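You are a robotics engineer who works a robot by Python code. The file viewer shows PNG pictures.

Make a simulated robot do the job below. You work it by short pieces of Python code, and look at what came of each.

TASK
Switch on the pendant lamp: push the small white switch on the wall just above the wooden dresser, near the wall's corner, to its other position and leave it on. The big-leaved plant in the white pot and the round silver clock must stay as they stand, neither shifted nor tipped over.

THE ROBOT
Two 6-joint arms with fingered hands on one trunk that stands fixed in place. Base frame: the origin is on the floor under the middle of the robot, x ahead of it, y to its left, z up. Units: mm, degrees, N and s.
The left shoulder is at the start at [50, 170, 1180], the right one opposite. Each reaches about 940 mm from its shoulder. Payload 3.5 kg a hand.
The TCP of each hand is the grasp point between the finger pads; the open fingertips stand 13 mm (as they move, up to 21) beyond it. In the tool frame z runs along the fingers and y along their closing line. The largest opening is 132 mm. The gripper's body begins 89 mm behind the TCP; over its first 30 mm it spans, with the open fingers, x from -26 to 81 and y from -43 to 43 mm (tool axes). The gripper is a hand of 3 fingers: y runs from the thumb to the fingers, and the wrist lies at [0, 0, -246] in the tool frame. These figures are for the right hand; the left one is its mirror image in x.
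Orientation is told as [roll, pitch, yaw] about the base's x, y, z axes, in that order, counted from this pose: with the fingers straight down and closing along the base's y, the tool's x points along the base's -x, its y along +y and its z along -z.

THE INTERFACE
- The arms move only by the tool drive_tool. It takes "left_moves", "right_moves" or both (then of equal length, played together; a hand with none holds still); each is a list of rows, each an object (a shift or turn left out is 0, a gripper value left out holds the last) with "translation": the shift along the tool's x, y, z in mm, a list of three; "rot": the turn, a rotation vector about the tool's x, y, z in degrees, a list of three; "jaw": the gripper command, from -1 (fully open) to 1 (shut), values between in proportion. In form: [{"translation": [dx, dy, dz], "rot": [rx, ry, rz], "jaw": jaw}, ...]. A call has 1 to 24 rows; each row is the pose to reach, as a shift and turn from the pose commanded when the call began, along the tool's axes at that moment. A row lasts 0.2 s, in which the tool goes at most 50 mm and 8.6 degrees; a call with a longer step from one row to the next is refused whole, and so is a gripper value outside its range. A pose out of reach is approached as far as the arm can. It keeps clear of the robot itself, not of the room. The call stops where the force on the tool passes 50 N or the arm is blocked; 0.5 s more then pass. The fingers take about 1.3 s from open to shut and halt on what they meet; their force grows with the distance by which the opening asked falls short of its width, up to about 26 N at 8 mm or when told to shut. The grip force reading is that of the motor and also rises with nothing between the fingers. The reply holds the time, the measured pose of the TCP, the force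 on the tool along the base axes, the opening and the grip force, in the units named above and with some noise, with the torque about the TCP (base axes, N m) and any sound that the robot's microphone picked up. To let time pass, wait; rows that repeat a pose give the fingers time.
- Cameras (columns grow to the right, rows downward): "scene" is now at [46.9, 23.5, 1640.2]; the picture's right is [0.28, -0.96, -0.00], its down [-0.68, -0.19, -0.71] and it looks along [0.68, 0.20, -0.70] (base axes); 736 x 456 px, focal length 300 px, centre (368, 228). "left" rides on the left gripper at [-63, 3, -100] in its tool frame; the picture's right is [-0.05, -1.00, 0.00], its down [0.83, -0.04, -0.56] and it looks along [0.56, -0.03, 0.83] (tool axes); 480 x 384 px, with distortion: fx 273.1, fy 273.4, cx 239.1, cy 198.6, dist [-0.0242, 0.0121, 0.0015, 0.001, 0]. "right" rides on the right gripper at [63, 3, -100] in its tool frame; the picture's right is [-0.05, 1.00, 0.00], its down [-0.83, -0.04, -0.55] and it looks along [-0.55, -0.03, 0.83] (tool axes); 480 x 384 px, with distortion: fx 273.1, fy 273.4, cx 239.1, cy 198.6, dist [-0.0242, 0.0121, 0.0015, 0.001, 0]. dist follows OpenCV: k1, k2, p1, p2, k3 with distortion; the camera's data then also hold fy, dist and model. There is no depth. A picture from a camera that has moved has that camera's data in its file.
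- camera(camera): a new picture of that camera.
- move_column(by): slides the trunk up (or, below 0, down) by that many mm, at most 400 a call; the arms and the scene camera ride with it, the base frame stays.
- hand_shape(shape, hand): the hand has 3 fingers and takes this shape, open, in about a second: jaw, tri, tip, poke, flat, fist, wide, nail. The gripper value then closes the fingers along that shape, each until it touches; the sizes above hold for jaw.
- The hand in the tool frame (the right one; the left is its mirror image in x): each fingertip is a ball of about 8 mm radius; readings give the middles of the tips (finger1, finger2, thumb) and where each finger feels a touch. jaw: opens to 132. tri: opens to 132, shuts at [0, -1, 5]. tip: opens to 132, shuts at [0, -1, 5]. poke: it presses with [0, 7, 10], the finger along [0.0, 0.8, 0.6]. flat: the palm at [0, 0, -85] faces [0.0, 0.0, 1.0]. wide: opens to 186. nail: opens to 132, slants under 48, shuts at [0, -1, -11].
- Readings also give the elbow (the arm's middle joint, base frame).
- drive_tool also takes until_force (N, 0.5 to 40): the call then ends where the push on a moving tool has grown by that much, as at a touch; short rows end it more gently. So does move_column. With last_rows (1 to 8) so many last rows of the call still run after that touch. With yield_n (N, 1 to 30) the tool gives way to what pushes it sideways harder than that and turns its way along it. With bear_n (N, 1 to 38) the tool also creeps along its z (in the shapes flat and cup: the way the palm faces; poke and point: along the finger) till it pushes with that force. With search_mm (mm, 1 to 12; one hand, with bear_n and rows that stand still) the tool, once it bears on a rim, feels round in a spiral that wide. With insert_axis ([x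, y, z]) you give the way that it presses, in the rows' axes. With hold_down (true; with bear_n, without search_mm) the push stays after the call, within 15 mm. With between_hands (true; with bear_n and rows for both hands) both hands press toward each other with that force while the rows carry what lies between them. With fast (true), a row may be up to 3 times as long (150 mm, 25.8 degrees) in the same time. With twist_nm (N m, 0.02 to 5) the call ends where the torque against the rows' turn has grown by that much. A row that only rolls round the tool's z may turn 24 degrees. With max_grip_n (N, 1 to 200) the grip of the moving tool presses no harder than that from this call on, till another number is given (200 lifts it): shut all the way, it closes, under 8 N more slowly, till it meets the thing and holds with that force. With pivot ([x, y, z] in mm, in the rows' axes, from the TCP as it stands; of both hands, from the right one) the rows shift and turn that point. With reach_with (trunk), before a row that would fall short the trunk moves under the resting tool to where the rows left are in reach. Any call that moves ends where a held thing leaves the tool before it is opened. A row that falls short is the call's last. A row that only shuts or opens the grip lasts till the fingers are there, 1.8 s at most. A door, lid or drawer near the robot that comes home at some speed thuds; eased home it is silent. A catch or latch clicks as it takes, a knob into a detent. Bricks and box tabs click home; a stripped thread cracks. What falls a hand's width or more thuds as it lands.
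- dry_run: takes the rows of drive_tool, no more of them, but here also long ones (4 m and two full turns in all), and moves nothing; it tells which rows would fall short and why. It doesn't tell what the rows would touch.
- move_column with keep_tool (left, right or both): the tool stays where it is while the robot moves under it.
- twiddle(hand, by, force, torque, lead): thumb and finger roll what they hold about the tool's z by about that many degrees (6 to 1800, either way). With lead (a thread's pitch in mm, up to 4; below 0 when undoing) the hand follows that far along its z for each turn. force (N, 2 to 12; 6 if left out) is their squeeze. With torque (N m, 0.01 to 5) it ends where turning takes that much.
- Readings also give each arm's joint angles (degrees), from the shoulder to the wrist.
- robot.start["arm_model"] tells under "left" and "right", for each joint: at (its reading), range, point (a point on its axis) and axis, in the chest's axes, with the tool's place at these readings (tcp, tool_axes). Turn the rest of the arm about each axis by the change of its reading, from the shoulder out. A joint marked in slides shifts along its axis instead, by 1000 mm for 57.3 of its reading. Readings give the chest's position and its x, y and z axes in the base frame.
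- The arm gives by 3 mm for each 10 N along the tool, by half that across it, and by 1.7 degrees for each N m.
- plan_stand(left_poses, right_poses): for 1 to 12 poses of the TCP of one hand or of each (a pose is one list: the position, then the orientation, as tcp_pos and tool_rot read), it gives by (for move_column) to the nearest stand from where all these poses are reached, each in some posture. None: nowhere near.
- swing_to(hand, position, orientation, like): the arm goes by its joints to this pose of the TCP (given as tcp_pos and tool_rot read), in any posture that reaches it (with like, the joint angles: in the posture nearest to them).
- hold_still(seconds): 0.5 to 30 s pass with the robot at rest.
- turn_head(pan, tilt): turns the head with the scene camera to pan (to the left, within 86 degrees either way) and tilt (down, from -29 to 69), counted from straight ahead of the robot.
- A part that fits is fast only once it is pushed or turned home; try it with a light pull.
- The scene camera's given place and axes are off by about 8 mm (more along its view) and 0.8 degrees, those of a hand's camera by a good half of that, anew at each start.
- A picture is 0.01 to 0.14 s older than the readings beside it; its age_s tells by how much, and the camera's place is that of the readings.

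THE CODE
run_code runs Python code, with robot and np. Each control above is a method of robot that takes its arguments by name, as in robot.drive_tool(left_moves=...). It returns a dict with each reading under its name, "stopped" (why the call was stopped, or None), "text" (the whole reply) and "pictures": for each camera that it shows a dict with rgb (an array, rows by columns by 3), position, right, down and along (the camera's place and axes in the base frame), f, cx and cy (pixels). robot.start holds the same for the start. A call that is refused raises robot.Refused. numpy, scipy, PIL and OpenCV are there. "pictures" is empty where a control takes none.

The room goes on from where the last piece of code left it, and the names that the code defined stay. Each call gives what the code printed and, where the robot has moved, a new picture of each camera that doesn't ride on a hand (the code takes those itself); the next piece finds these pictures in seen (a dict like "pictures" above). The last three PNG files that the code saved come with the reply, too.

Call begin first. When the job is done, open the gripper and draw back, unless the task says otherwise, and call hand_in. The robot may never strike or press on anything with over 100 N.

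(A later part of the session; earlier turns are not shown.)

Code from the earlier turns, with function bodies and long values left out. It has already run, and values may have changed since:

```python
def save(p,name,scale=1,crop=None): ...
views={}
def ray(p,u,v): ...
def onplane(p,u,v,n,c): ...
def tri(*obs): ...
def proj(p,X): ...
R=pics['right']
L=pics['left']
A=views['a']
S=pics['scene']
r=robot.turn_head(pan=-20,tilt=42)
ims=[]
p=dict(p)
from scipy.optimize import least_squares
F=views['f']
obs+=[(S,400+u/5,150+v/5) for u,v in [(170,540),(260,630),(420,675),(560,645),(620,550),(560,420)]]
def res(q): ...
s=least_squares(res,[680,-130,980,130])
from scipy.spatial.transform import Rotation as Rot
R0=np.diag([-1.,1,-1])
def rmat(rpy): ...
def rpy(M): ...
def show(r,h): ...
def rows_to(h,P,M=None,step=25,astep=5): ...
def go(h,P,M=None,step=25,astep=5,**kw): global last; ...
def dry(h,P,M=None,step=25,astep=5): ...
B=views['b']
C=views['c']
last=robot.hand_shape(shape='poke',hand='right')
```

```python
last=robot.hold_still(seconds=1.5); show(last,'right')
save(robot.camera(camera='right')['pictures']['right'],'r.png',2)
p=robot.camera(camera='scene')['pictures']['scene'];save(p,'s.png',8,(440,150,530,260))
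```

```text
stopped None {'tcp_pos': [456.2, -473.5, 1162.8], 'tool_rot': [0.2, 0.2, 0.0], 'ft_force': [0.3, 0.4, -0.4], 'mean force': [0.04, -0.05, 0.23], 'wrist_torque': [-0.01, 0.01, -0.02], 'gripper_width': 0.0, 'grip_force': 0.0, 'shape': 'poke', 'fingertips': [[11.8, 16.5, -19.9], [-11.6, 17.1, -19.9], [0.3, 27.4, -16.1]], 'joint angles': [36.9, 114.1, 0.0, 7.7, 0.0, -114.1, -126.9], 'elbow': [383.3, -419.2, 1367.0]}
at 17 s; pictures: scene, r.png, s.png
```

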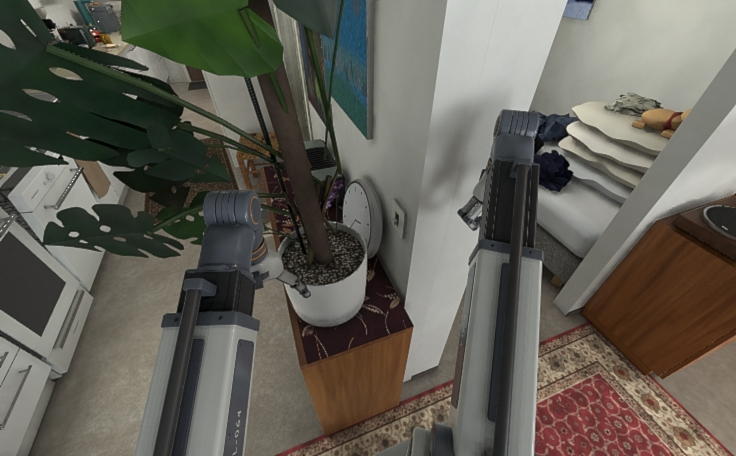

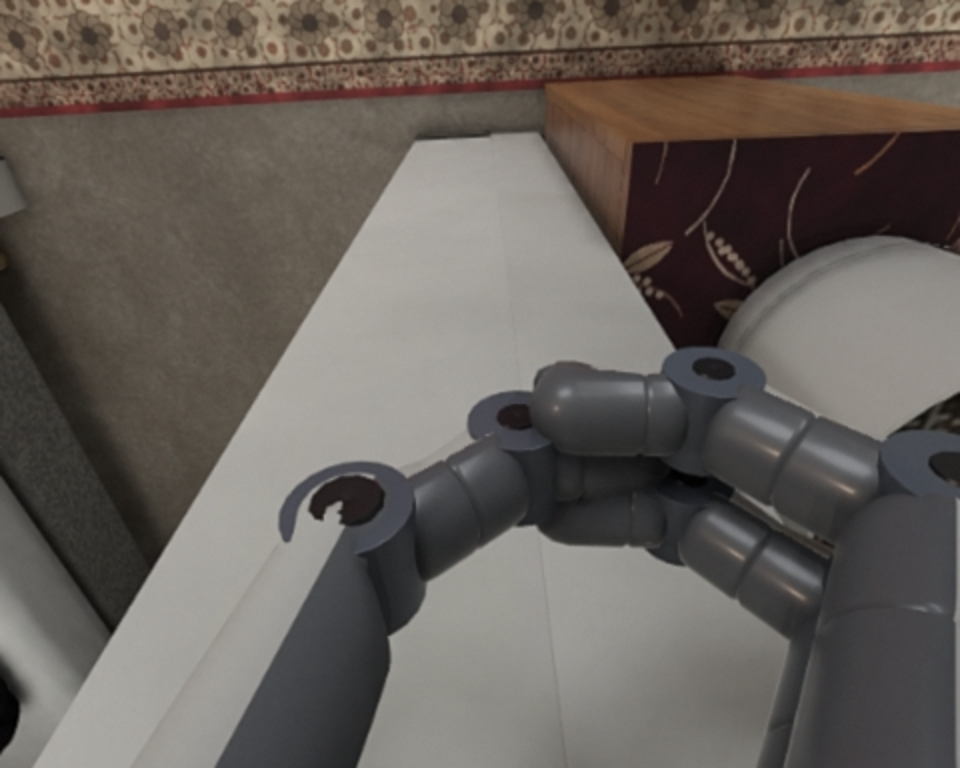

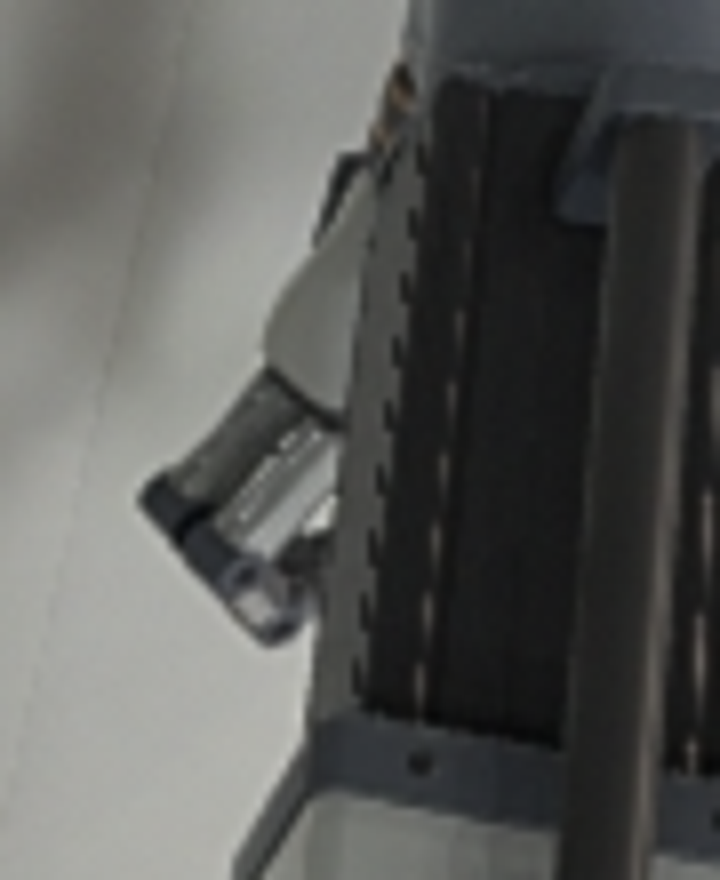

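```python
last=robot.hand_shape(shape='jaw',hand='right'); show(last,'right')
last=robot.hand_shape(shape='flat',hand='right'); show(last,'right')
save(robot.camera(camera='right')['pictures']['right'],'r0.png',1.5)
last=robot.hand_shape(shape='poke',hand='right'); show(last,'right')
last=robot.hold_still(seconds=1); show(last,'right')
save(robot.camera(camera='right')['pictures']['right'],'r.png',1.5)
```

```text
stopped None {'tcp_pos': [456.2, -473.5, 1162.8], 'tool_rot': [0.2, 0.2, 0.0], 'ft_force': [-0.4, -0.4, -0.2], 'wrist_torque': [-0.01, -0.02, 0.0], 'gripper_width': 131.1, 'grip_force': 0.0, 'shape': 'jaw', 'fingertips': [[12.6, 72.2, 5.5], [-12.4, 72.1, 6.4], [-0.2, -71.0, 6.0]], 'joint angles': [36.9, 114.1, 0.0, 7.7, 0.0, -114.1, -126.9], 'elbow': [383.3, -419.2, 1367.0]}
stopped None {'tcp_pos': [456.2, -473.5, 1162.9], 'tool_rot': [0.2, 0.2, 0.0], 'ft_force': [0.2, 0.2, 0.4], 'wrist_torque': [0.0, 0.03, 0.02], 'gripper_width': 0.0, 'grip_force': 0.0, 'shape': 'flat', 'fingertips': [[12.3, 23.2, 16.0], [-12.3, 23.3, 16.5], [0.3, 21.0, 2.4]], 'joint angles': [36.9, 114.1, 0.0, 7.7, 0.0, -114.1, -126.9], 'elbow': [383.3, -419.2, 1367.0]}
stopped None {'tcp_pos': [456.2, -473.5, 1162.9], 'tool_rot': [0.2, 0.2, 0.0], 'ft_force': [0.2, 0.6, -0.1], 'wrist_torque': [0.01, 0.0, -0.03], 'gripper_width': 0.0, 'grip_force': 0.1, 'shape': 'poke', 'fingertips': [[12.0, 15.2, -17.9], [-11.9, 14.5, -17.9], [-0.1, 25.7, -12.6]], 'joint angles': [36.9, 114.1, 0.0, 7.7, 0.0, -114.1, -126.9], 'elbow': [383.3, -419.2, 1367.0]}
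stopped None {'tcp_pos': [456.2, -473.5, 1162.8], 'tool_rot': [0.2, 0.2, 0.0], 'ft_force': [-0.4, -0.5, 0.8], 'mean force': [0.18, 0.14, 0.04], 'wrist_torque': [0.0, -0.02, -0.01], 'gripper_width': 0.0, 'grip_force': 0.0, 'shape': 'poke', 'fingertips': [[12.3, 16.6, -19.6], [-12.0, 15.8, -19.6], [0.4, 27.3, -16.0]], 'joint angles': [36.9, 114.1, 0.0, 7.7, 0.0, -114.1, -126.9], 'elbow': [383.3, -419.2, 1367.0]}
at 21 s; pictures: scene, r0.png, r.png
```

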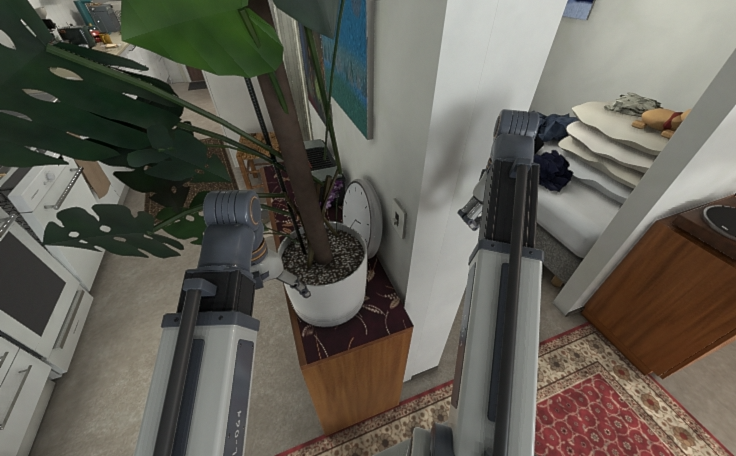

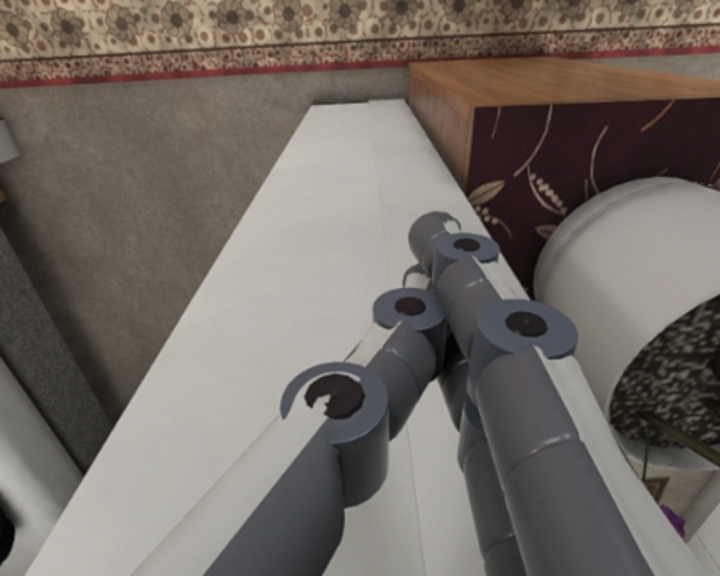

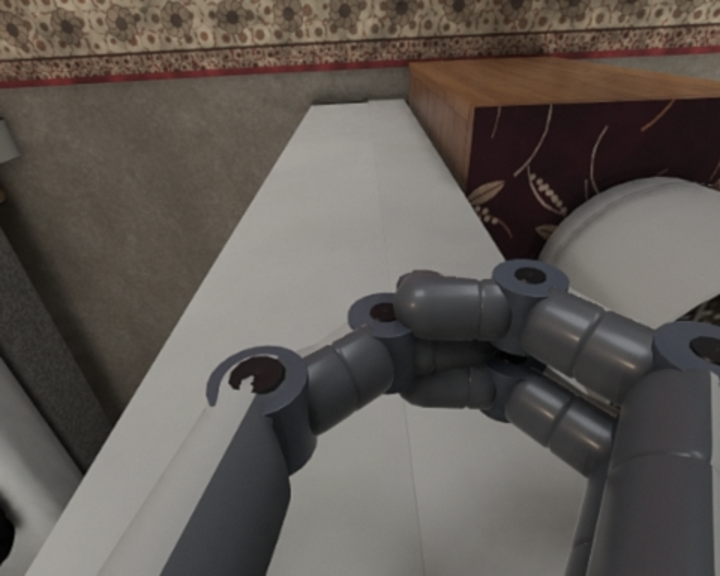

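```python
last=robot.hand_shape(shape='jaw',hand='right'); show(last,'right')
print('low leaf tip',tri((F,43,238),(S,288,150)))
def ori(az,dn):
    a=np.radians(az);d=np.radians(dn)
    z=np.array([np.cos(a)*np.cos(d),np.sin(a)*np.cos(d),-np.sin(d)]); y=np.array([-np.sin(a),np.cos(a),0]); return np.stack([np.cross(y,z),y,z],1)
dry('left',[450,110,1105])
dry('right',[475,-250,1135],ori(-20,80))
```

```text
stopped None {'tcp_pos': [456.2, -473.5, 1162.8], 'tool_rot': [0.2, 0.2, 0.0], 'ft_force': [0.1, 0.9, 0.5], 'wrist_torque': [0.02, -0.01, -0.02], 'gripper_width': 129.2, 'grip_force': 0.1, 'shape': 'jaw', 'fingertips': [[12.0, 70.8, 6.0], [-12.3, 69.8, 6.0], [-0.4, -68.0, 7.0]], 'joint angles': [36.9, 114.1, 0.0, 7.7, 0.0, -114.1, -126.9], 'elbow': [383.3, -419.2, 1367.0]}
low leaf tip (array([ 625.2,  393.6, 1259.3]), [1.5, 1.5])
every row is in reach
left fingertips at the last pose, as now bent (base frame): [[462.0, 184.0, 1098.0], [438.0, 184.0, 1098.0], [450.0, 35.0, 1099.0]]
every row is in reach
right fingertips at the last pose, as now bent (base frame): [[488.0, -181.0, 1124.0], [510.0, -189.0, 1128.0], [451.0, -316.0, 1126.0]]
at 22 s; pictures: scene
```

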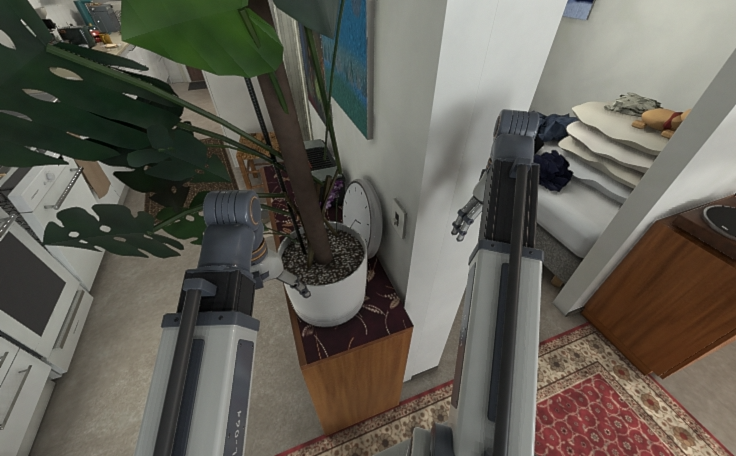

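```python
go('left',[450,110,1105],step=15)
go('right',[475,-250,1135],ori(-20,80),step=20)
dry('right',[540,-230,1140],ori(-40,60))
save(robot.camera(camera='right')['pictures']['right'],'r.png',2)
```

```text
stopped None {'tcp_pos': [450.5, 109.4, 1101.8], 'tool_rot': [0.1, 0.1, 0.1], 'ft_force': [-0.3, 0.0, 0.7], 'wrist_torque': [-0.01, -0.02, -0.01], 'gripper_width': 131.9, 'grip_force': 0.0, 'shape': 'jaw', 'fingertips': [[-12.1, 74.0, 4.1], [12.4, 73.1, 5.0], [-0.1, -74.5, 4.2]], 'joint angles': [-8.4, 112.3, 0.0, 1.0, 0.1, -112.4, 98.5], 'elbow': [357.7, 124.3, 1308.9]}
stopped None {'tcp_pos': [473.0, -248.2, 1130.5], 'tool_rot': [0.0, -10.0, -20.0], 'ft_force': [-0.6, -0.2, 0.2], 'wrist_torque': [-0.01, -0.03, -0.02], 'gripper_width': 131.3, 'grip_force': 0.0, 'shape': 'jaw', 'fingertips': [[12.3, 73.8, 4.7], [-12.2, 74.4, 5.1], [-0.2, -75.3, 3.7]], 'joint angles': [9.5, 116.3, 0.0, 0.7, -1.8, -106.4, -80.1], 'elbow': [345.4, -219.7, 1327.0]}
every row is in reach
right fingertips at the last pose, as now bent (base frame): [[582.0, -170.0, 1131.0], [598.0, -184.0, 1143.0], [494.0, -291.0, 1138.0]]
at 27 s; pictures: scene, r.png
```

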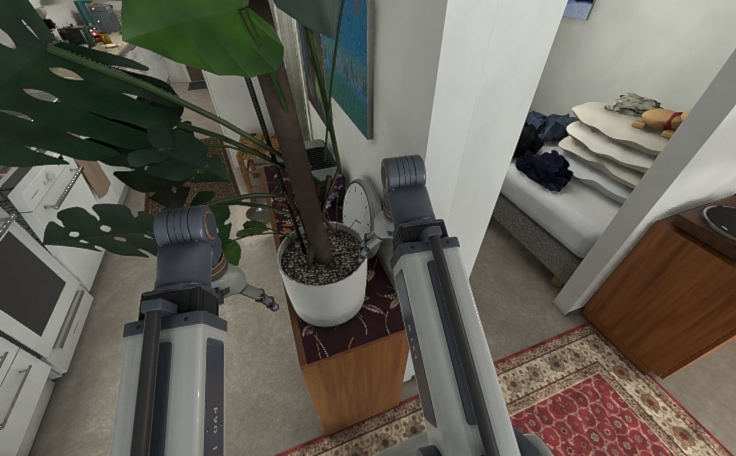

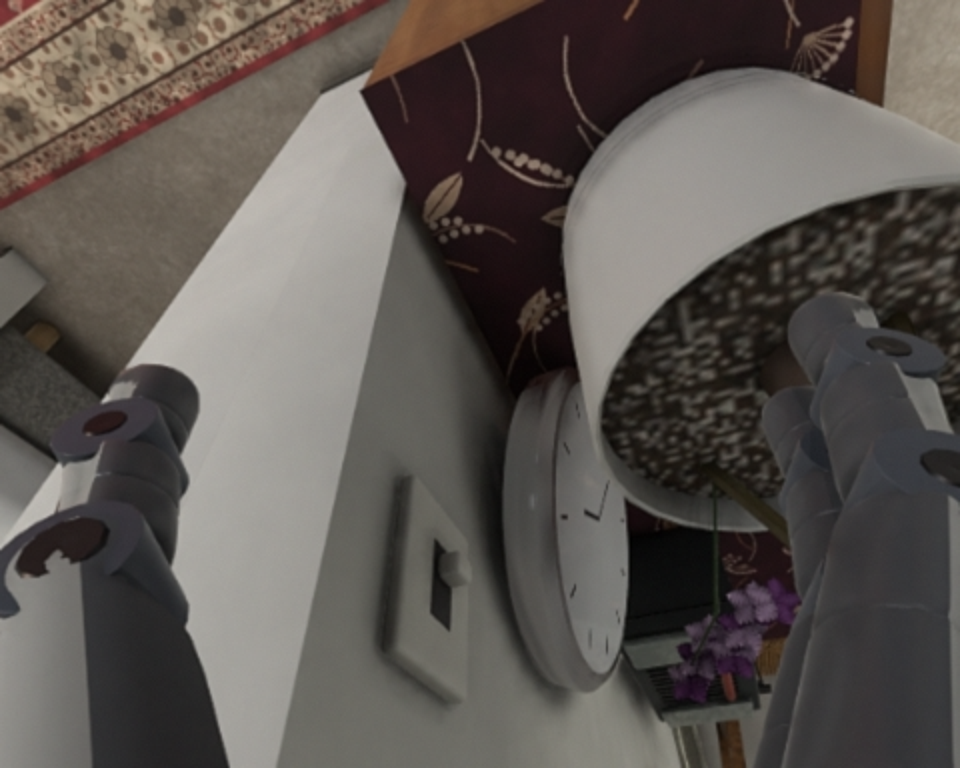

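```python
def shot(c,n=4):
    ims=[]
    for i in range(n):
        p=robot.camera(camera=c)['pictures'][c]; ims.append(p['rgb'].astype(float))
    p=dict(p);p['rgb']=np.mean(ims,0);return p
V1=shot('right')
go('right',[540,-230,1135],ori(-40,60),step=12,astep=3,until_force=6)
V2=shot('right')
save(V2,'r.png',2)
print(proj(V1,[636,-338,1086]),proj(V2,[636,-338,1086]))
save(V1,'v1.png',8,(170,230,260,360))
```

```text
stopped None {'tcp_pos': [541.0, -231.2, 1135.4], 'tool_rot': [-0.1, -30.5, -39.8], 'ft_force': [0.7, 1.0, -0.5], 'wrist_torque': [-0.04, -0.01, 0.0], 'gripper_width': 131.3, 'grip_force': 0.0, 'shape': 'jaw', 'fingertips': [[12.3, 73.8, 4.7], [-12.2, 74.4, 5.1], [-0.2, -75.3, 3.7]], 'joint angles': [-2.7, 112.7, 0.0, 0.5, -20.1, -89.3, -51.5], 'elbow': [352.0, -157.8, 1307.4]}
[[221.01963105 293.47230016]] [[222.37581482 211.97280068]]
at 30 s; pictures: scene, r.png, v1.png
```

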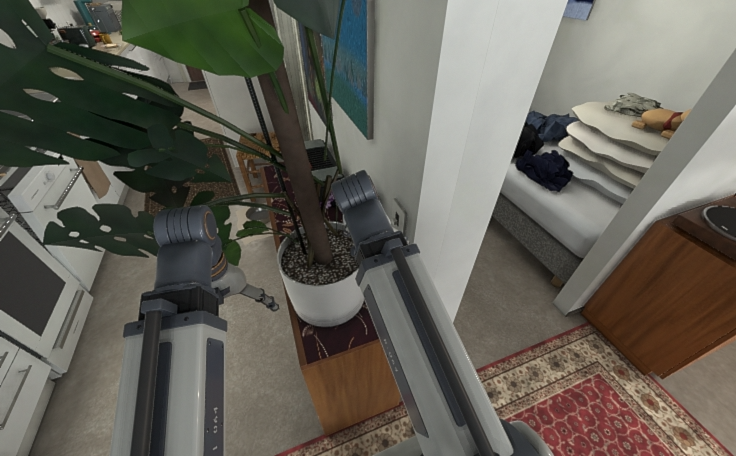

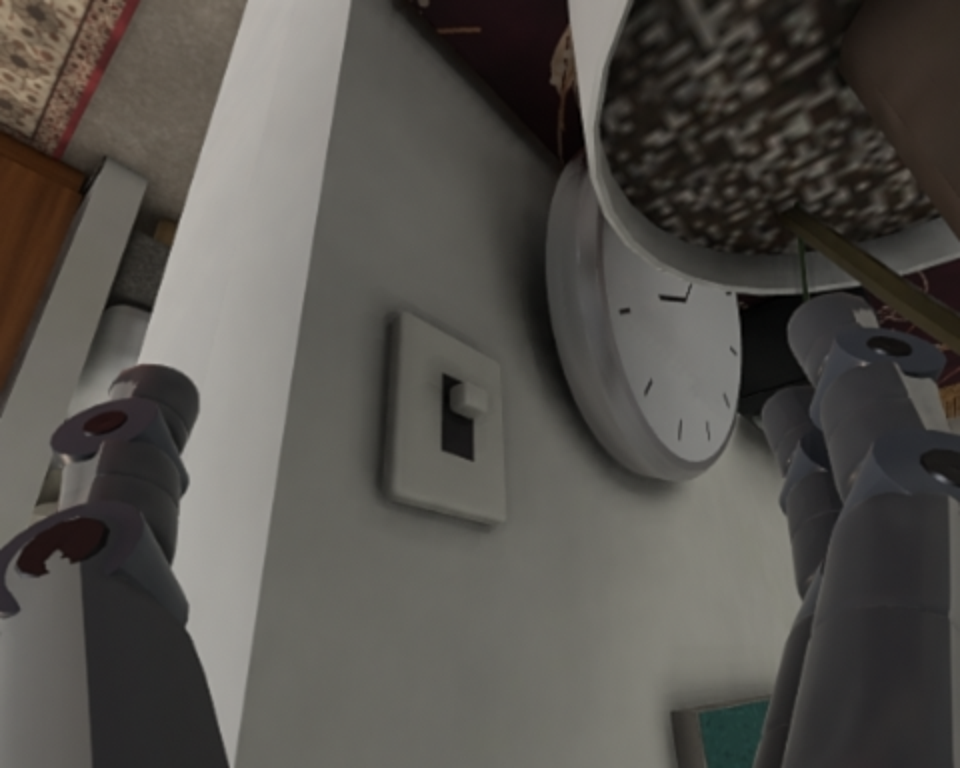

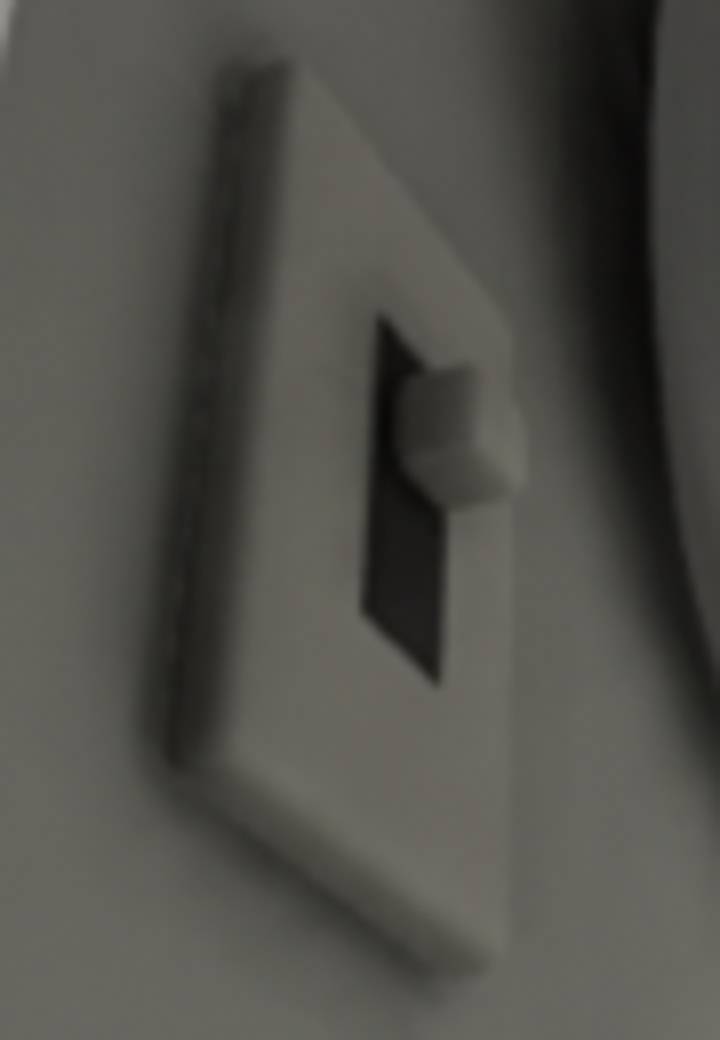

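```python
save(V2,'v2.png',8,(180,145,270,275))
```

```text
at 30 s; pictures: v2.png
```

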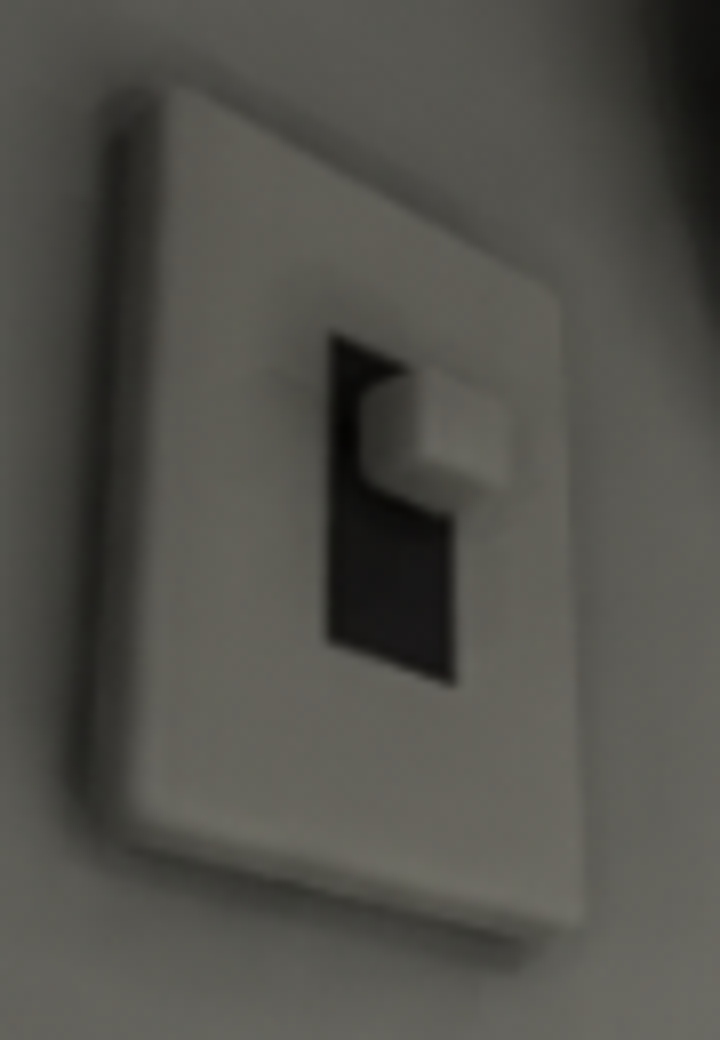

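```python
def o1(u,v): return (V1,170+u/8-.5,230+v/8-.5)
def o2(u,v): return (V2,180+u/8-.5,145+v/8-.5)
pairs={'slot low near':((380,312),(330,330)),'slot top near':((361,612),(327,642)),'slot top far':((440,690),(458,688)),
'plate low near':((297,58),(170,82)),'plate low far':((512,335),(562,295)),'plate top near':((222,750),(135,812)),'plate top far':((505,958),(585,920)),
'knob front low near':((478,362),(422,365)),'knob front top near':((472,452),(420,458)),'knob front top far':((524,492),(510,492)),'knob base top near':((398,462),(362,478))}
for k,(a,b) in pairs.items(): print(k,tri(o1(*a),o2(*b)))
```

```text
slot low near (array([ 643.2, -348. , 1050.2]), [0.0, 0.0])
slot top near (array([ 643.3, -348.4, 1094.3]), [0.2, 0.2])
slot top far (array([ 668.1, -348.8, 1094.5]), [0.1, 0.1])
plate low near (array([ 614.4, -348.4, 1024.7]), [0.4, 0.4])
plate low far (array([ 697.4, -351.4, 1022.3]), [0.4, 0.4])
plate top near (array([ 615.3, -350.1, 1121.5]), [0.0, 0.0])
plate top far (array([ 694.6, -350.7, 1120.6]), [0.5, 0.5])
knob front low near (array([ 646.2, -333.8, 1059.9]), [0.1, 0.1])
knob front top near (array([ 646.5, -334.7, 1072.9]), [0.3, 0.3])
knob front top far (array([ 662.6, -333.9, 1072. ]), [0.5, 0.5])
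knob base top near (array([ 647.7, -346.3, 1071.3]), [0.1, 0.1])
at 30 s; pictures: none, as the robot has not moved
```

```python
rows=[{'rot':[0,0,0],'jaw':0.3}]
last=robot.drive_tool(right_moves=rows); show(last,'right')
rows=[{'rot':[0,0,180*i/20]} for i in range(1,21)]
print(robot.dry_run(right_moves=rows)['text'])
last=robot.drive_tool(right_moves=rows,until_force=6); show(last,'right')
def oriB(az,dn): return ori(az,dn)@np.diag([-1.,-1,1])
def tip(i=0):
    return np.array(last['right_tcp_pos'])+rmat(last['right_tool_rot'])@np.array(last['right_fingertips'][i])
def tcp_for(T,M): return np.array(T,float)-M@np.array(last['right_fingertips'][0])
print(tip())
for dn in (15,20,25):
    M=oriB(-45,dn); P=tcp_for([655,-339,1045],M); print(dn,P,P-246*M[:,2]); dry('right',P,M,step=20)
V3=shot('right');save(V3,'r.png',2)
```

```text
stopped None {'tcp_pos': [540.7, -231.4, 1135.5], 'tool_rot': [-0.1, -30.5, -39.8], 'ft_force': [0.0, 0.2, 0.1], 'mean force': [0.08, 0.08, 0.13], 'wrist_torque': [0.01, 0.06, -0.01], 'gripper_width': 44.6, 'grip_force': 0.0, 'shape': 'jaw', 'fingertips': [[12.0, 30.8, 4.1], [-12.2, 29.9, 5.3], [0.2, -31.7, 4.4]], 'joint angles': [-2.6, 112.7, 0.0, 0.5, -20.0, -89.3, -51.6], 'elbow': [352.0, -157.8, 1307.4]}
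every row is in reach
right fingertips at the last pose, as now bent (base frame): [[532.0, -263.0, 1138.0], [515.0, -251.0, 1126.0], [563.0, -209.0, 1133.0]]
stopped None {'tcp_pos': [540.5, -232.0, 1135.2], 'tool_rot': [0.0, 30.2, 139.8], 'ft_force': [0.0, -0.8, 0.4], 'wrist_torque': [0.01, -0.02, -0.02], 'gripper_width': 45.4, 'grip_force': 0.2, 'shape': 'jaw', 'fingertips': [[12.0, 31.1, 5.3], [-12.2, 29.9, 5.3], [0.2, -31.7, 4.4]], 'joint angles': [-2.5, 112.9, 0.0, 0.5, -19.8, -89.7, 128.7], 'elbow': [350.8, -159.4, 1308.2]}
[ 530.38410643 -264.16908416 1136.65558291]
15 [ 671.17490115 -311.19285936 1034.78063102] [ 503.15377649 -143.1717347  1098.45011612]
right hand would fall short: row 2, 3, 4, 5, 6, 10 (row 2: joint 3 at its end (1 is at the shoulder); short by 8.0 mm and 2.0 degrees; another posture of the arm reaches the last pose; with reach_with the robot looks for a place from which the rows are in reach)
right fingertips at the last pose, as now bent (base frame): [[656.0, -339.0, 1046.0], [651.0, -334.0, 1023.0], [697.0, -291.0, 1035.0]]
20 [ 670.56722971 -310.58518792 1035.53639531] [ 507.10932571 -147.12728392 1119.67335057]
right hand would fall short: row 4 (row 4: joint 3 at its end (1 is at the shoulder); short by 18.0 mm and 4.0 degrees; another posture of the arm reaches the last pose; with reach_with the robot looks for a place from which the rows are in reach)
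right fingertips at the last pose, as now bent (base frame): [[656.0, -339.0, 1047.0], [650.0, -333.0, 1024.0], [697.0, -290.0, 1036.0]]
25 [ 670.00844721 -310.02640542 1036.36418334] [ 512.35777722 -152.37573543 1140.32827573]
every row is in reach
right fingertips at the last pose, as now bent (base frame): [[656.0, -339.0, 1047.0], [649.0, -332.0, 1025.0], [696.0, -290.0, 1036.0]]
at 37 s; pictures: scene, r.png
```

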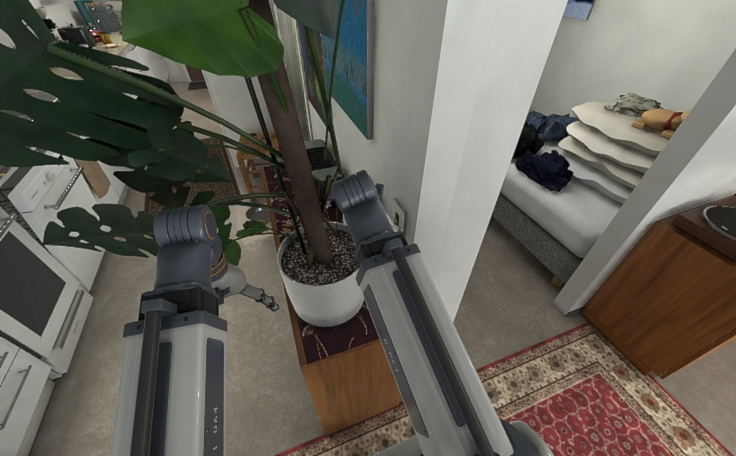

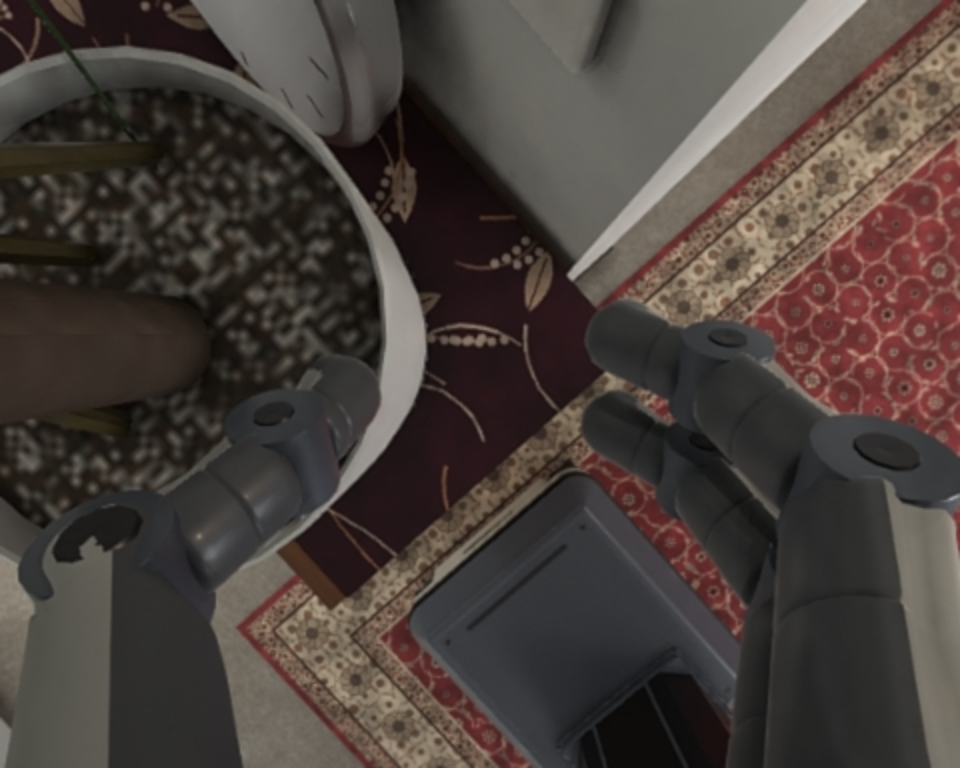

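```python
def toolcam(p):
    q=dict(p); q['position']=np.array([63,3,-100.]); q['right']=np.array([-0.05,1,0]);q['down']=np.array([-0.83,-0.04,-0.55]);q['along']=np.array([-0.55,-0.03,0.83]);return q
TC=toolcam(V3)
print('tips proj',proj(TC,np.array(last['right_fingertips']))*2)
print('jaw45',[onplane(TC,u/2,v/2,[1,0,0],22).round() for u,v in [(727,338),(885,452)]])
print('open',[onplane(TC,u/2,v/2,[1,0,0],22).round() for u,v in [(888,346),(945,465)]])
print('flat',[onplane(TC,u/1.5,v/1.5,[1,0,0],22).round() for u,v in [(466,245),(526,323)]])
print('trunk near base',onplane(V3,105,175,[0,0,1],970),onplane(V3,75,175,[0,0,1],970))
print('rim',[onplane(V3,u/2,v/2,[0,0,1],992).round() for u,v in [(120,48),(300,120),(385,300),(340,490)]])
print('stem',tri((V3,80,76),(V2,395,107),(V1,355,237)))
```

```text
tips proj [[624.02679449 317.71822299]
 [609.00725696 411.87253945]
 [337.52017391 379.81174857]]
jaw45 [array([ 22.,  40., -24.]), array([ 22.,  47., -53.])]
open [array([ 22.,  62., -29.]), array([ 22.,  52., -55.])]
flat [array([ 22.,  24., -19.]), array([ 22.,  28., -47.])]
trunk near base [ 647.43277924 -131.6083286   970.        ] [ 669.74370132 -107.62223033  970.        ]
rim [array([ 772., -208.,  992.]), array([ 688., -248.,  992.]), array([ 598., -219.,  992.]), array([ 546., -140.,  992.])]
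stem (array([ 726.8, -185.4,  991.9]), [3.1, 4.5, 3.5])
at 37 s; pictures: none, as the robot has not moved
```

```python
M=oriB(-47,28)
dry('right',[625,-262,1115],M,step=12,astep=3)
```

```text
every row is in reach
right fingertips at the last pose, as now bent (base frame): [[610.0, -291.0, 1125.0], [602.0, -282.0, 1103.0], [651.0, -243.0, 1114.0]]
at 37 s; pictures: scene
```

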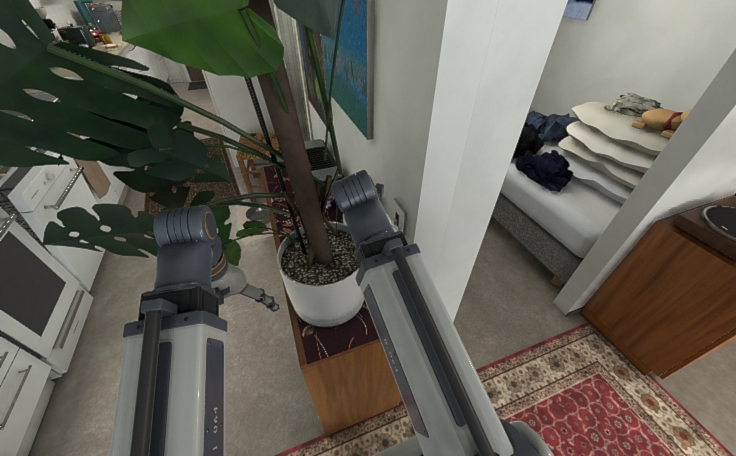

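```python
go('right',[625,-262,1115],M,step=10,astep=3,until_force=5)
V4=shot('right');save(V4,'r.png',2); print(tip())
```

```text
stopped None {'tcp_pos': [625.0, -259.9, 1116.8], 'tool_rot': [0.2, 62.2, 133.3], 'ft_force': [0.0, 0.4, -0.1], 'wrist_torque': [0.0, -0.01, -0.02], 'gripper_width': 45.4, 'grip_force': 0.0, 'shape': 'jaw', 'fingertips': [[12.0, 31.1, 5.3], [-12.2, 29.9, 5.3], [0.2, -31.7, 4.4]], 'joint angles': [-9.1, 96.5, 0.0, 0.8, -54.7, -63.9, 156.4], 'elbow': [375.4, -116.2, 1219.5]}
[ 609.34064876 -288.65668413 1124.99376816]
at 41 s; pictures: scene, r.png
```

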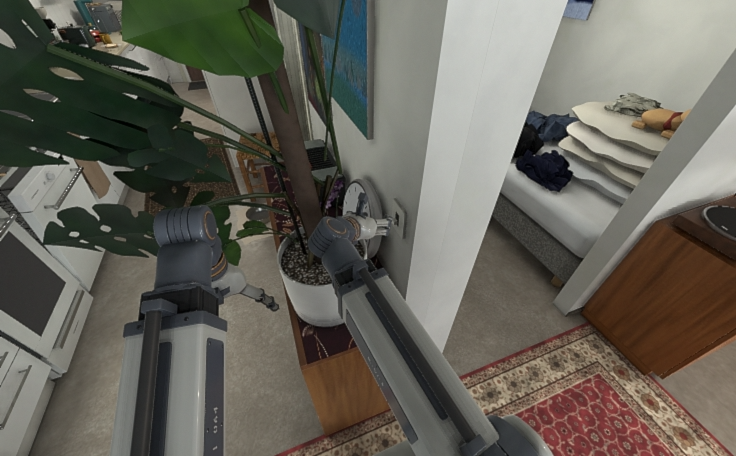

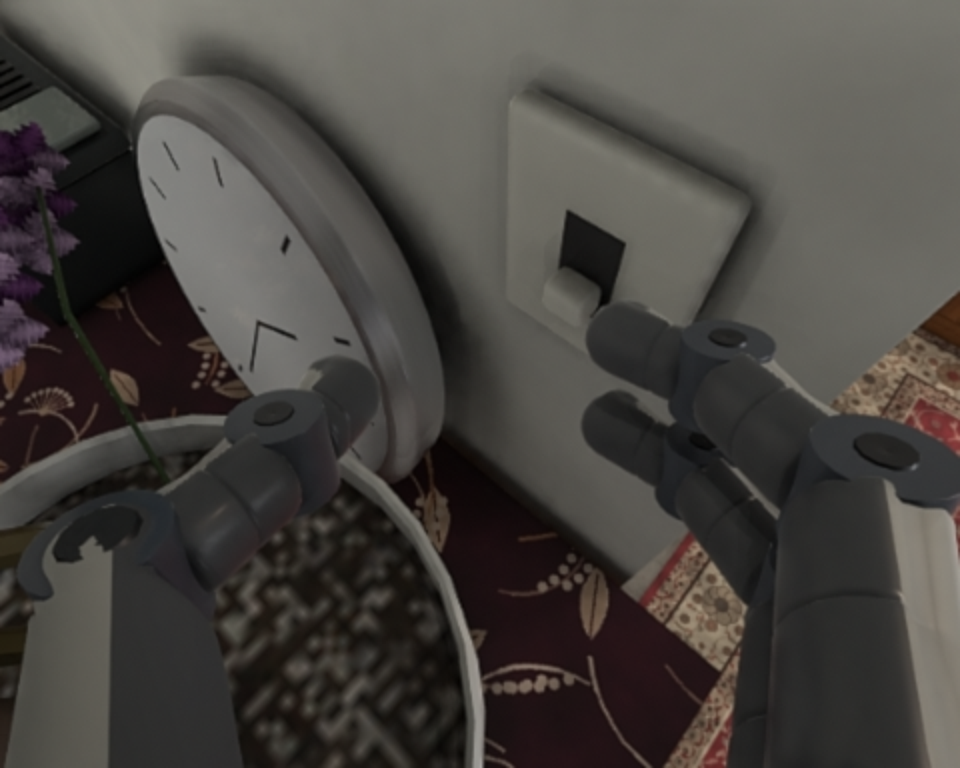

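```python
last=robot.move_column(by=-45,until_force=5); show(last,'right'); print(last['chest position'])
V5=shot('right');save(V5,'r.png',2); print(tip())
save(V4,'v4.png',8,(250,80,350,190))
print(proj(V5,[[668,-349,1094.5],[643,-348,1094.3],[655,-334,1066]]))
```

```text
stopped None {'tcp_pos': [625.6, -260.6, 1072.4], 'tool_rot': [0.2, 62.2, 133.3], 'ft_force': [-0.3, -0.7, -0.3], 'wrist_torque': [-0.02, -0.01, -0.02], 'gripper_width': 45.4, 'grip_force': 0.2, 'shape': 'jaw', 'fingertips': [[12.0, 31.1, 5.3], [-12.2, 29.9, 5.3], [0.2, -31.7, 4.4]], 'joint angles': [-9.1, 96.3, 0.0, 0.8, -54.8, -63.8, 156.5], 'elbow': [379.7, -119.8, 1177.9]}
[0.4, -0.6, 1140.4]
[ 609.94064876 -289.35668413 1080.59376816]
[[286.31796805  14.03445566]
 [325.79526185  32.02890309]
 [283.54036136  84.51404322]]
at 44 s; pictures: scene, r.png, v4.png
```

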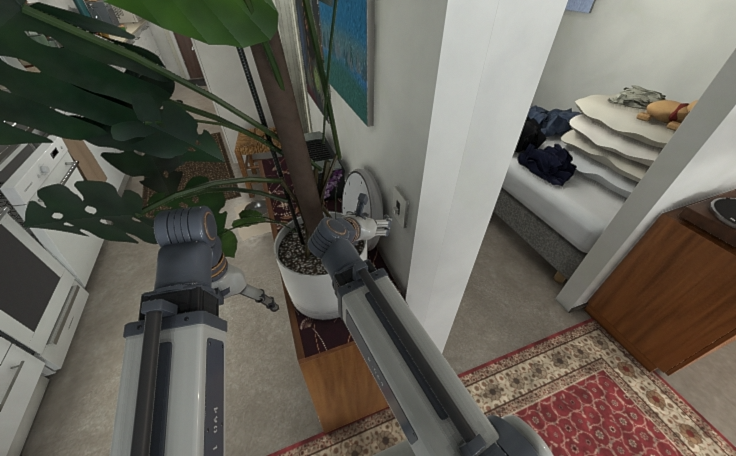

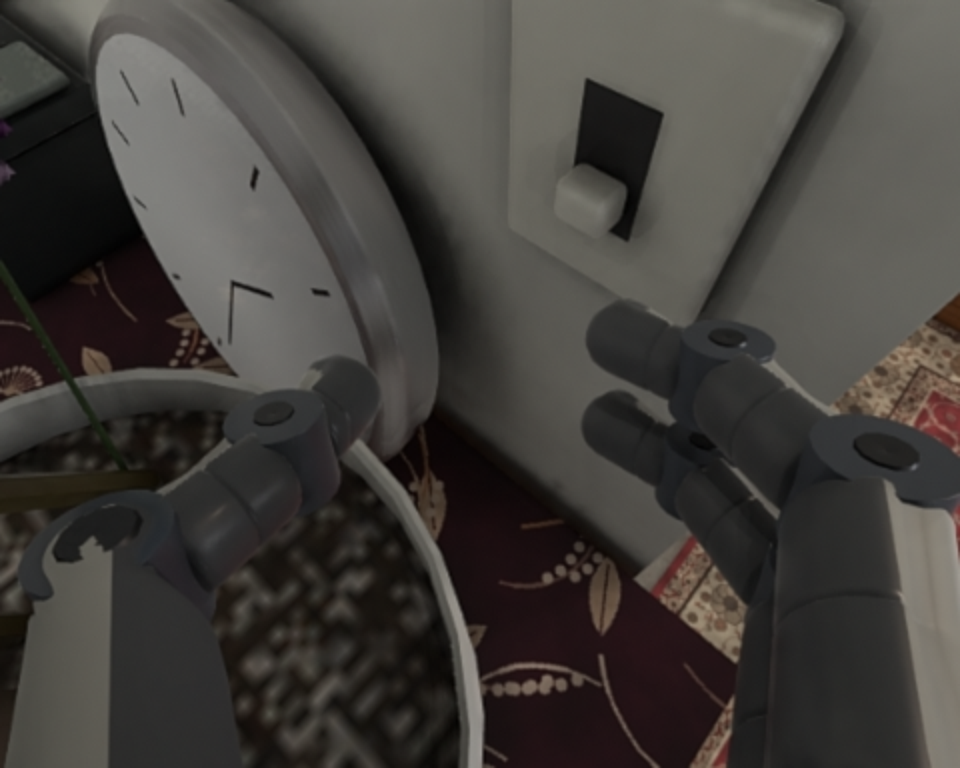

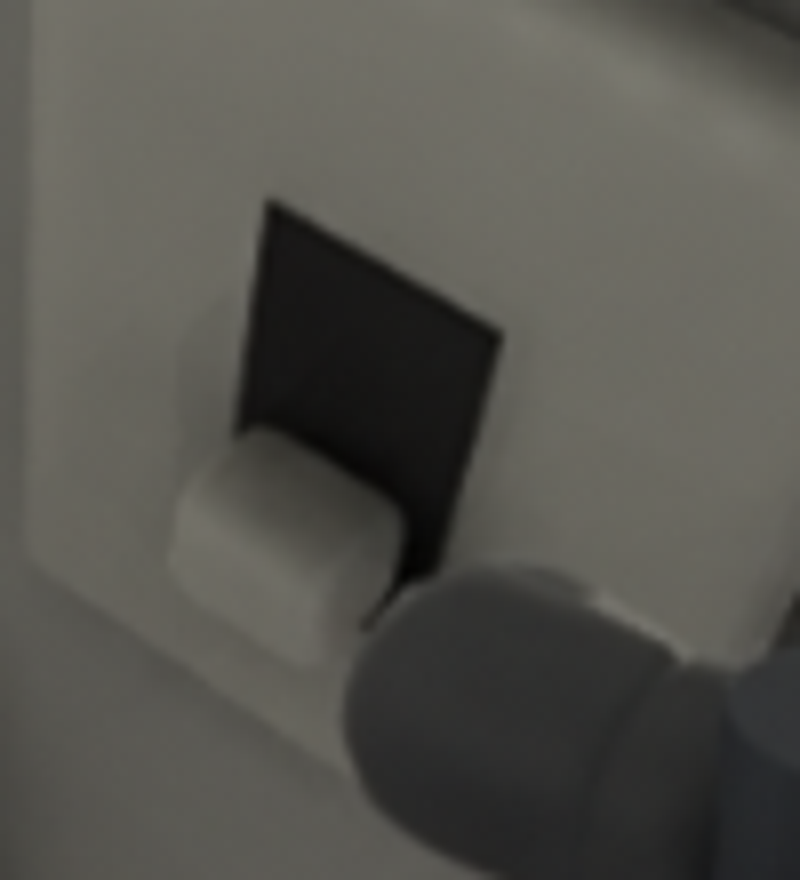

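```python
save(V5,'v5.png',8,(250,25,350,135))
obsB={'stf':[o1(440,690),o2(458,688),(V4,250+269/8-.5,80+197/8-.5),(V5,587/2-.5,78/2-.5)],
'stn':[o1(361,612),o2(327,642),(V4,250+504/8-.5,80+333/8-.5),(V5,663/2-.5,113/2-.5)],
'sln':[o1(380,312),o2(330,330),(V5,629/2-.5,241/2-.5)],
'plf':[o1(512,335),o2(562,295),(V4,507/2-.5,298/2-.5),(V5,509/2-.5,226/2-.5)],
'pln':[o1(297,58),o2(170,82),(V3,580/2-.5,72/2-.5)],
'clk':[(V1,598/2,519/2),(V2,686/2,299/2),(V4,259/2,322/2),(V5,233/2,282/2)],
'clk3':[(V1,564/2,517/2),(V2,625/2,311/2),(V4,342/2,341/2),(V5,320/2,292/2)],
'dc':[(R,317,71),(V1,361/2,91/2)],
}
for k,o in obsB.items(): print(k,tri(*o))
def corr(p,c):
    q=dict(p);Mc=np.stack([p['right'],p['down'],p['along']],1)
    q['position']=p['position']+Mc@c[:3]; M2=Mc@Rot.from_rotvec(c[3:6],degrees=True).as_matrix()
    q['right'],q['down'],q['along']=M2.T; return q
keys=list(obsB)
def resB(x):
    c=x[:6];out=list(c[:3]/4)+list(c[3:]/0.5)
    for i,k in enumerate(keys):
        for p,u,v in obsB[k]: out+=list((proj(corr(p,c),x[6+3*i:9+3*i])[0]-[u,v])/1.5)
    return out
s=least_squares(resB,np.r_[np.zeros(6),np.concatenate([tri(*obsB[k])[0] for k in keys])])
cc=s.x[:6];print(cc.round(2),np.abs(s.fun).max())
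for i,k in enumerate(keys): print(k,s.x[6+3*i:9+3*i].round(1))
Mt=rmat(last['right_tool_rot']);P=np.array(last['right_tcp_pos'])
print(proj(corr(V5,cc),P+np.array(last['right_fingertips'])@Mt.T)*2)
for k,(a,b) in pairs.items():
    a=o1(*a);b=o2(*b);print(k,tri((corr(a[0],cc),*a[1:]),(corr(b[0],cc),*b[1:])))
```

```text
stf (array([ 654.6, -337.6, 1097.6]), [5.7, 3.0, 2.8, 5.1])
stn (array([ 632.7, -338.1, 1096.8]), [5.4, 3.1, 2.9, 4.9])
sln (array([ 632.1, -338.1, 1056.2]), [4.3, 2.2, 5.3])
plf (array([ 679.6, -338.1, 1032.3]), [5.9, 1.9, 2.6, 4.5])
pln (array([ 603.3, -339.2, 1034.8]), [2.5, 2.8, 1.6])
clk (array([ 842.7, -277.4,  933.2]), [5.6, 2.8, 2.0, 3.7])
clk3 (array([ 751.5, -289.1,  984.1]), [5.7, 2.4, 2.2, 4.0])
dc (array([ 474.8, -343.4,  759.7]), [0.2, 0.2])
[-2.09 -4.64  0.39  0.34  0.16 -0.35] 1.1596457544141585
stf [ 665.3 -347.9 1088.8]
stn [ 641.3 -348.  1088.4]
sln [ 640.5 -347.5 1044.5]
plf [ 694.1 -350.2 1016.4]
pln [ 612.7 -349.1 1017.8]
clk [ 882.9 -286.4  898. ]
clk3 [ 777.1 -298.6  958.5]
dc [ 468.8 -344.2  752.9]
[[625.44741711 338.70771731]
 [609.84899405 431.03514396]
 [339.00387693 399.02382994]]
slot low near (array([ 641.6, -348.2, 1043.6]), [0.1, 0.1])
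slot top near (array([ 642.1, -348.7, 1088. ]), [0.2, 0.2])
slot top far (array([ 666.8, -348.9, 1088.1]), [0.0, 0.0])
plate low near (array([ 612.5, -348.9, 1018. ]), [0.3, 0.3])
plate low far (array([ 695.5, -351. , 1015.5]), [0.4, 0.4])
plate top near (array([ 614.3, -350.9, 1115.4]), [0.0, 0.0])
plate top far (array([ 693.7, -350.6, 1114.2]), [0.3, 0.3])
knob front low near (array([ 644.4, -333.8, 1053.4]), [0.1, 0.1])
knob front top near (array([ 644.8, -334.7, 1066.5]), [0.3, 0.3])
knob front top far (array([ 660.9, -333.8, 1065.5]), [0.5, 0.5])
knob base top near (array([ 646.2, -346.5, 1064.9]), [0.1, 0.1])
at 44 s; pictures: v5.png
```

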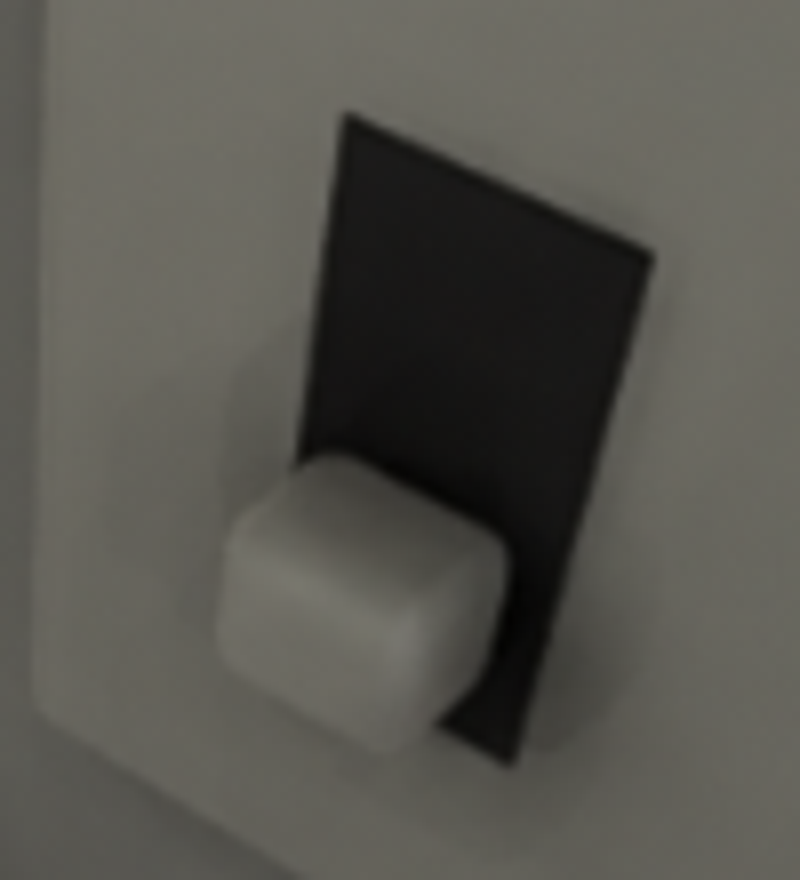

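```python
M=oriB(-48,19)
P=tcp_for([648,-322,1038],M);print(P)
dry('right',tcp_for([653,-339,1065],M),M)
dry('right',P,M,step=8,astep=2)
go('right',P,M,step=8,astep=2,until_force=3)
V6=shot('right');save(V6,'r.png',2); print(tip(),tip(1),tip(2))
print(proj(corr(V6,cc),[[665.3,-347.9,1088.8],[641.3,-348,1088.4],[640.5,-347.5,1044.5],[653,-334,1060]])*2)
```

```text
[ 665.14445296 -294.56262332 1028.37928831]
every row is in reach
right fingertips at the last pose, as now bent (base frame): [[652.0, -339.0, 1064.0], [647.0, -333.0, 1042.0], [696.0, -293.0, 1054.0]]
every row is in reach
right fingertips at the last pose, as now bent (base frame): [[647.0, -322.0, 1037.0], [642.0, -316.0, 1015.0], [691.0, -276.0, 1027.0]]
stopped None {'tcp_pos': [663.9, -294.4, 1027.2], 'tool_rot': [-0.1, 70.8, 132.2], 'ft_force': [-0.5, 0.0, -0.2], 'wrist_torque': [0.02, -0.01, -0.02], 'gripper_width': 45.4, 'grip_force': 0.0, 'shape': 'jaw', 'fingertips': [[12.0, 31.1, 5.3], [-12.2, 29.9, 5.3], [0.2, -31.7, 4.4]], 'joint angles': [-6.0, 86.2, 0.0, 2.3, -69.1, -54.6, 170.8], 'elbow': [407.7, -131.7, 1112.7]}
[ 646.91526271 -321.95361565 1036.77167508] [ 642.45696103 -315.25033959 1013.9184557 ] [ 690.18940996 -276.18957796 1025.96005941]
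[[675.60075509   6.30876163]
 [817.10670195  40.13709278]
 [729.48819073 270.05884708]
 [661.3297752  215.3540992 ]]
at 48 s; pictures: scene, r.png
```

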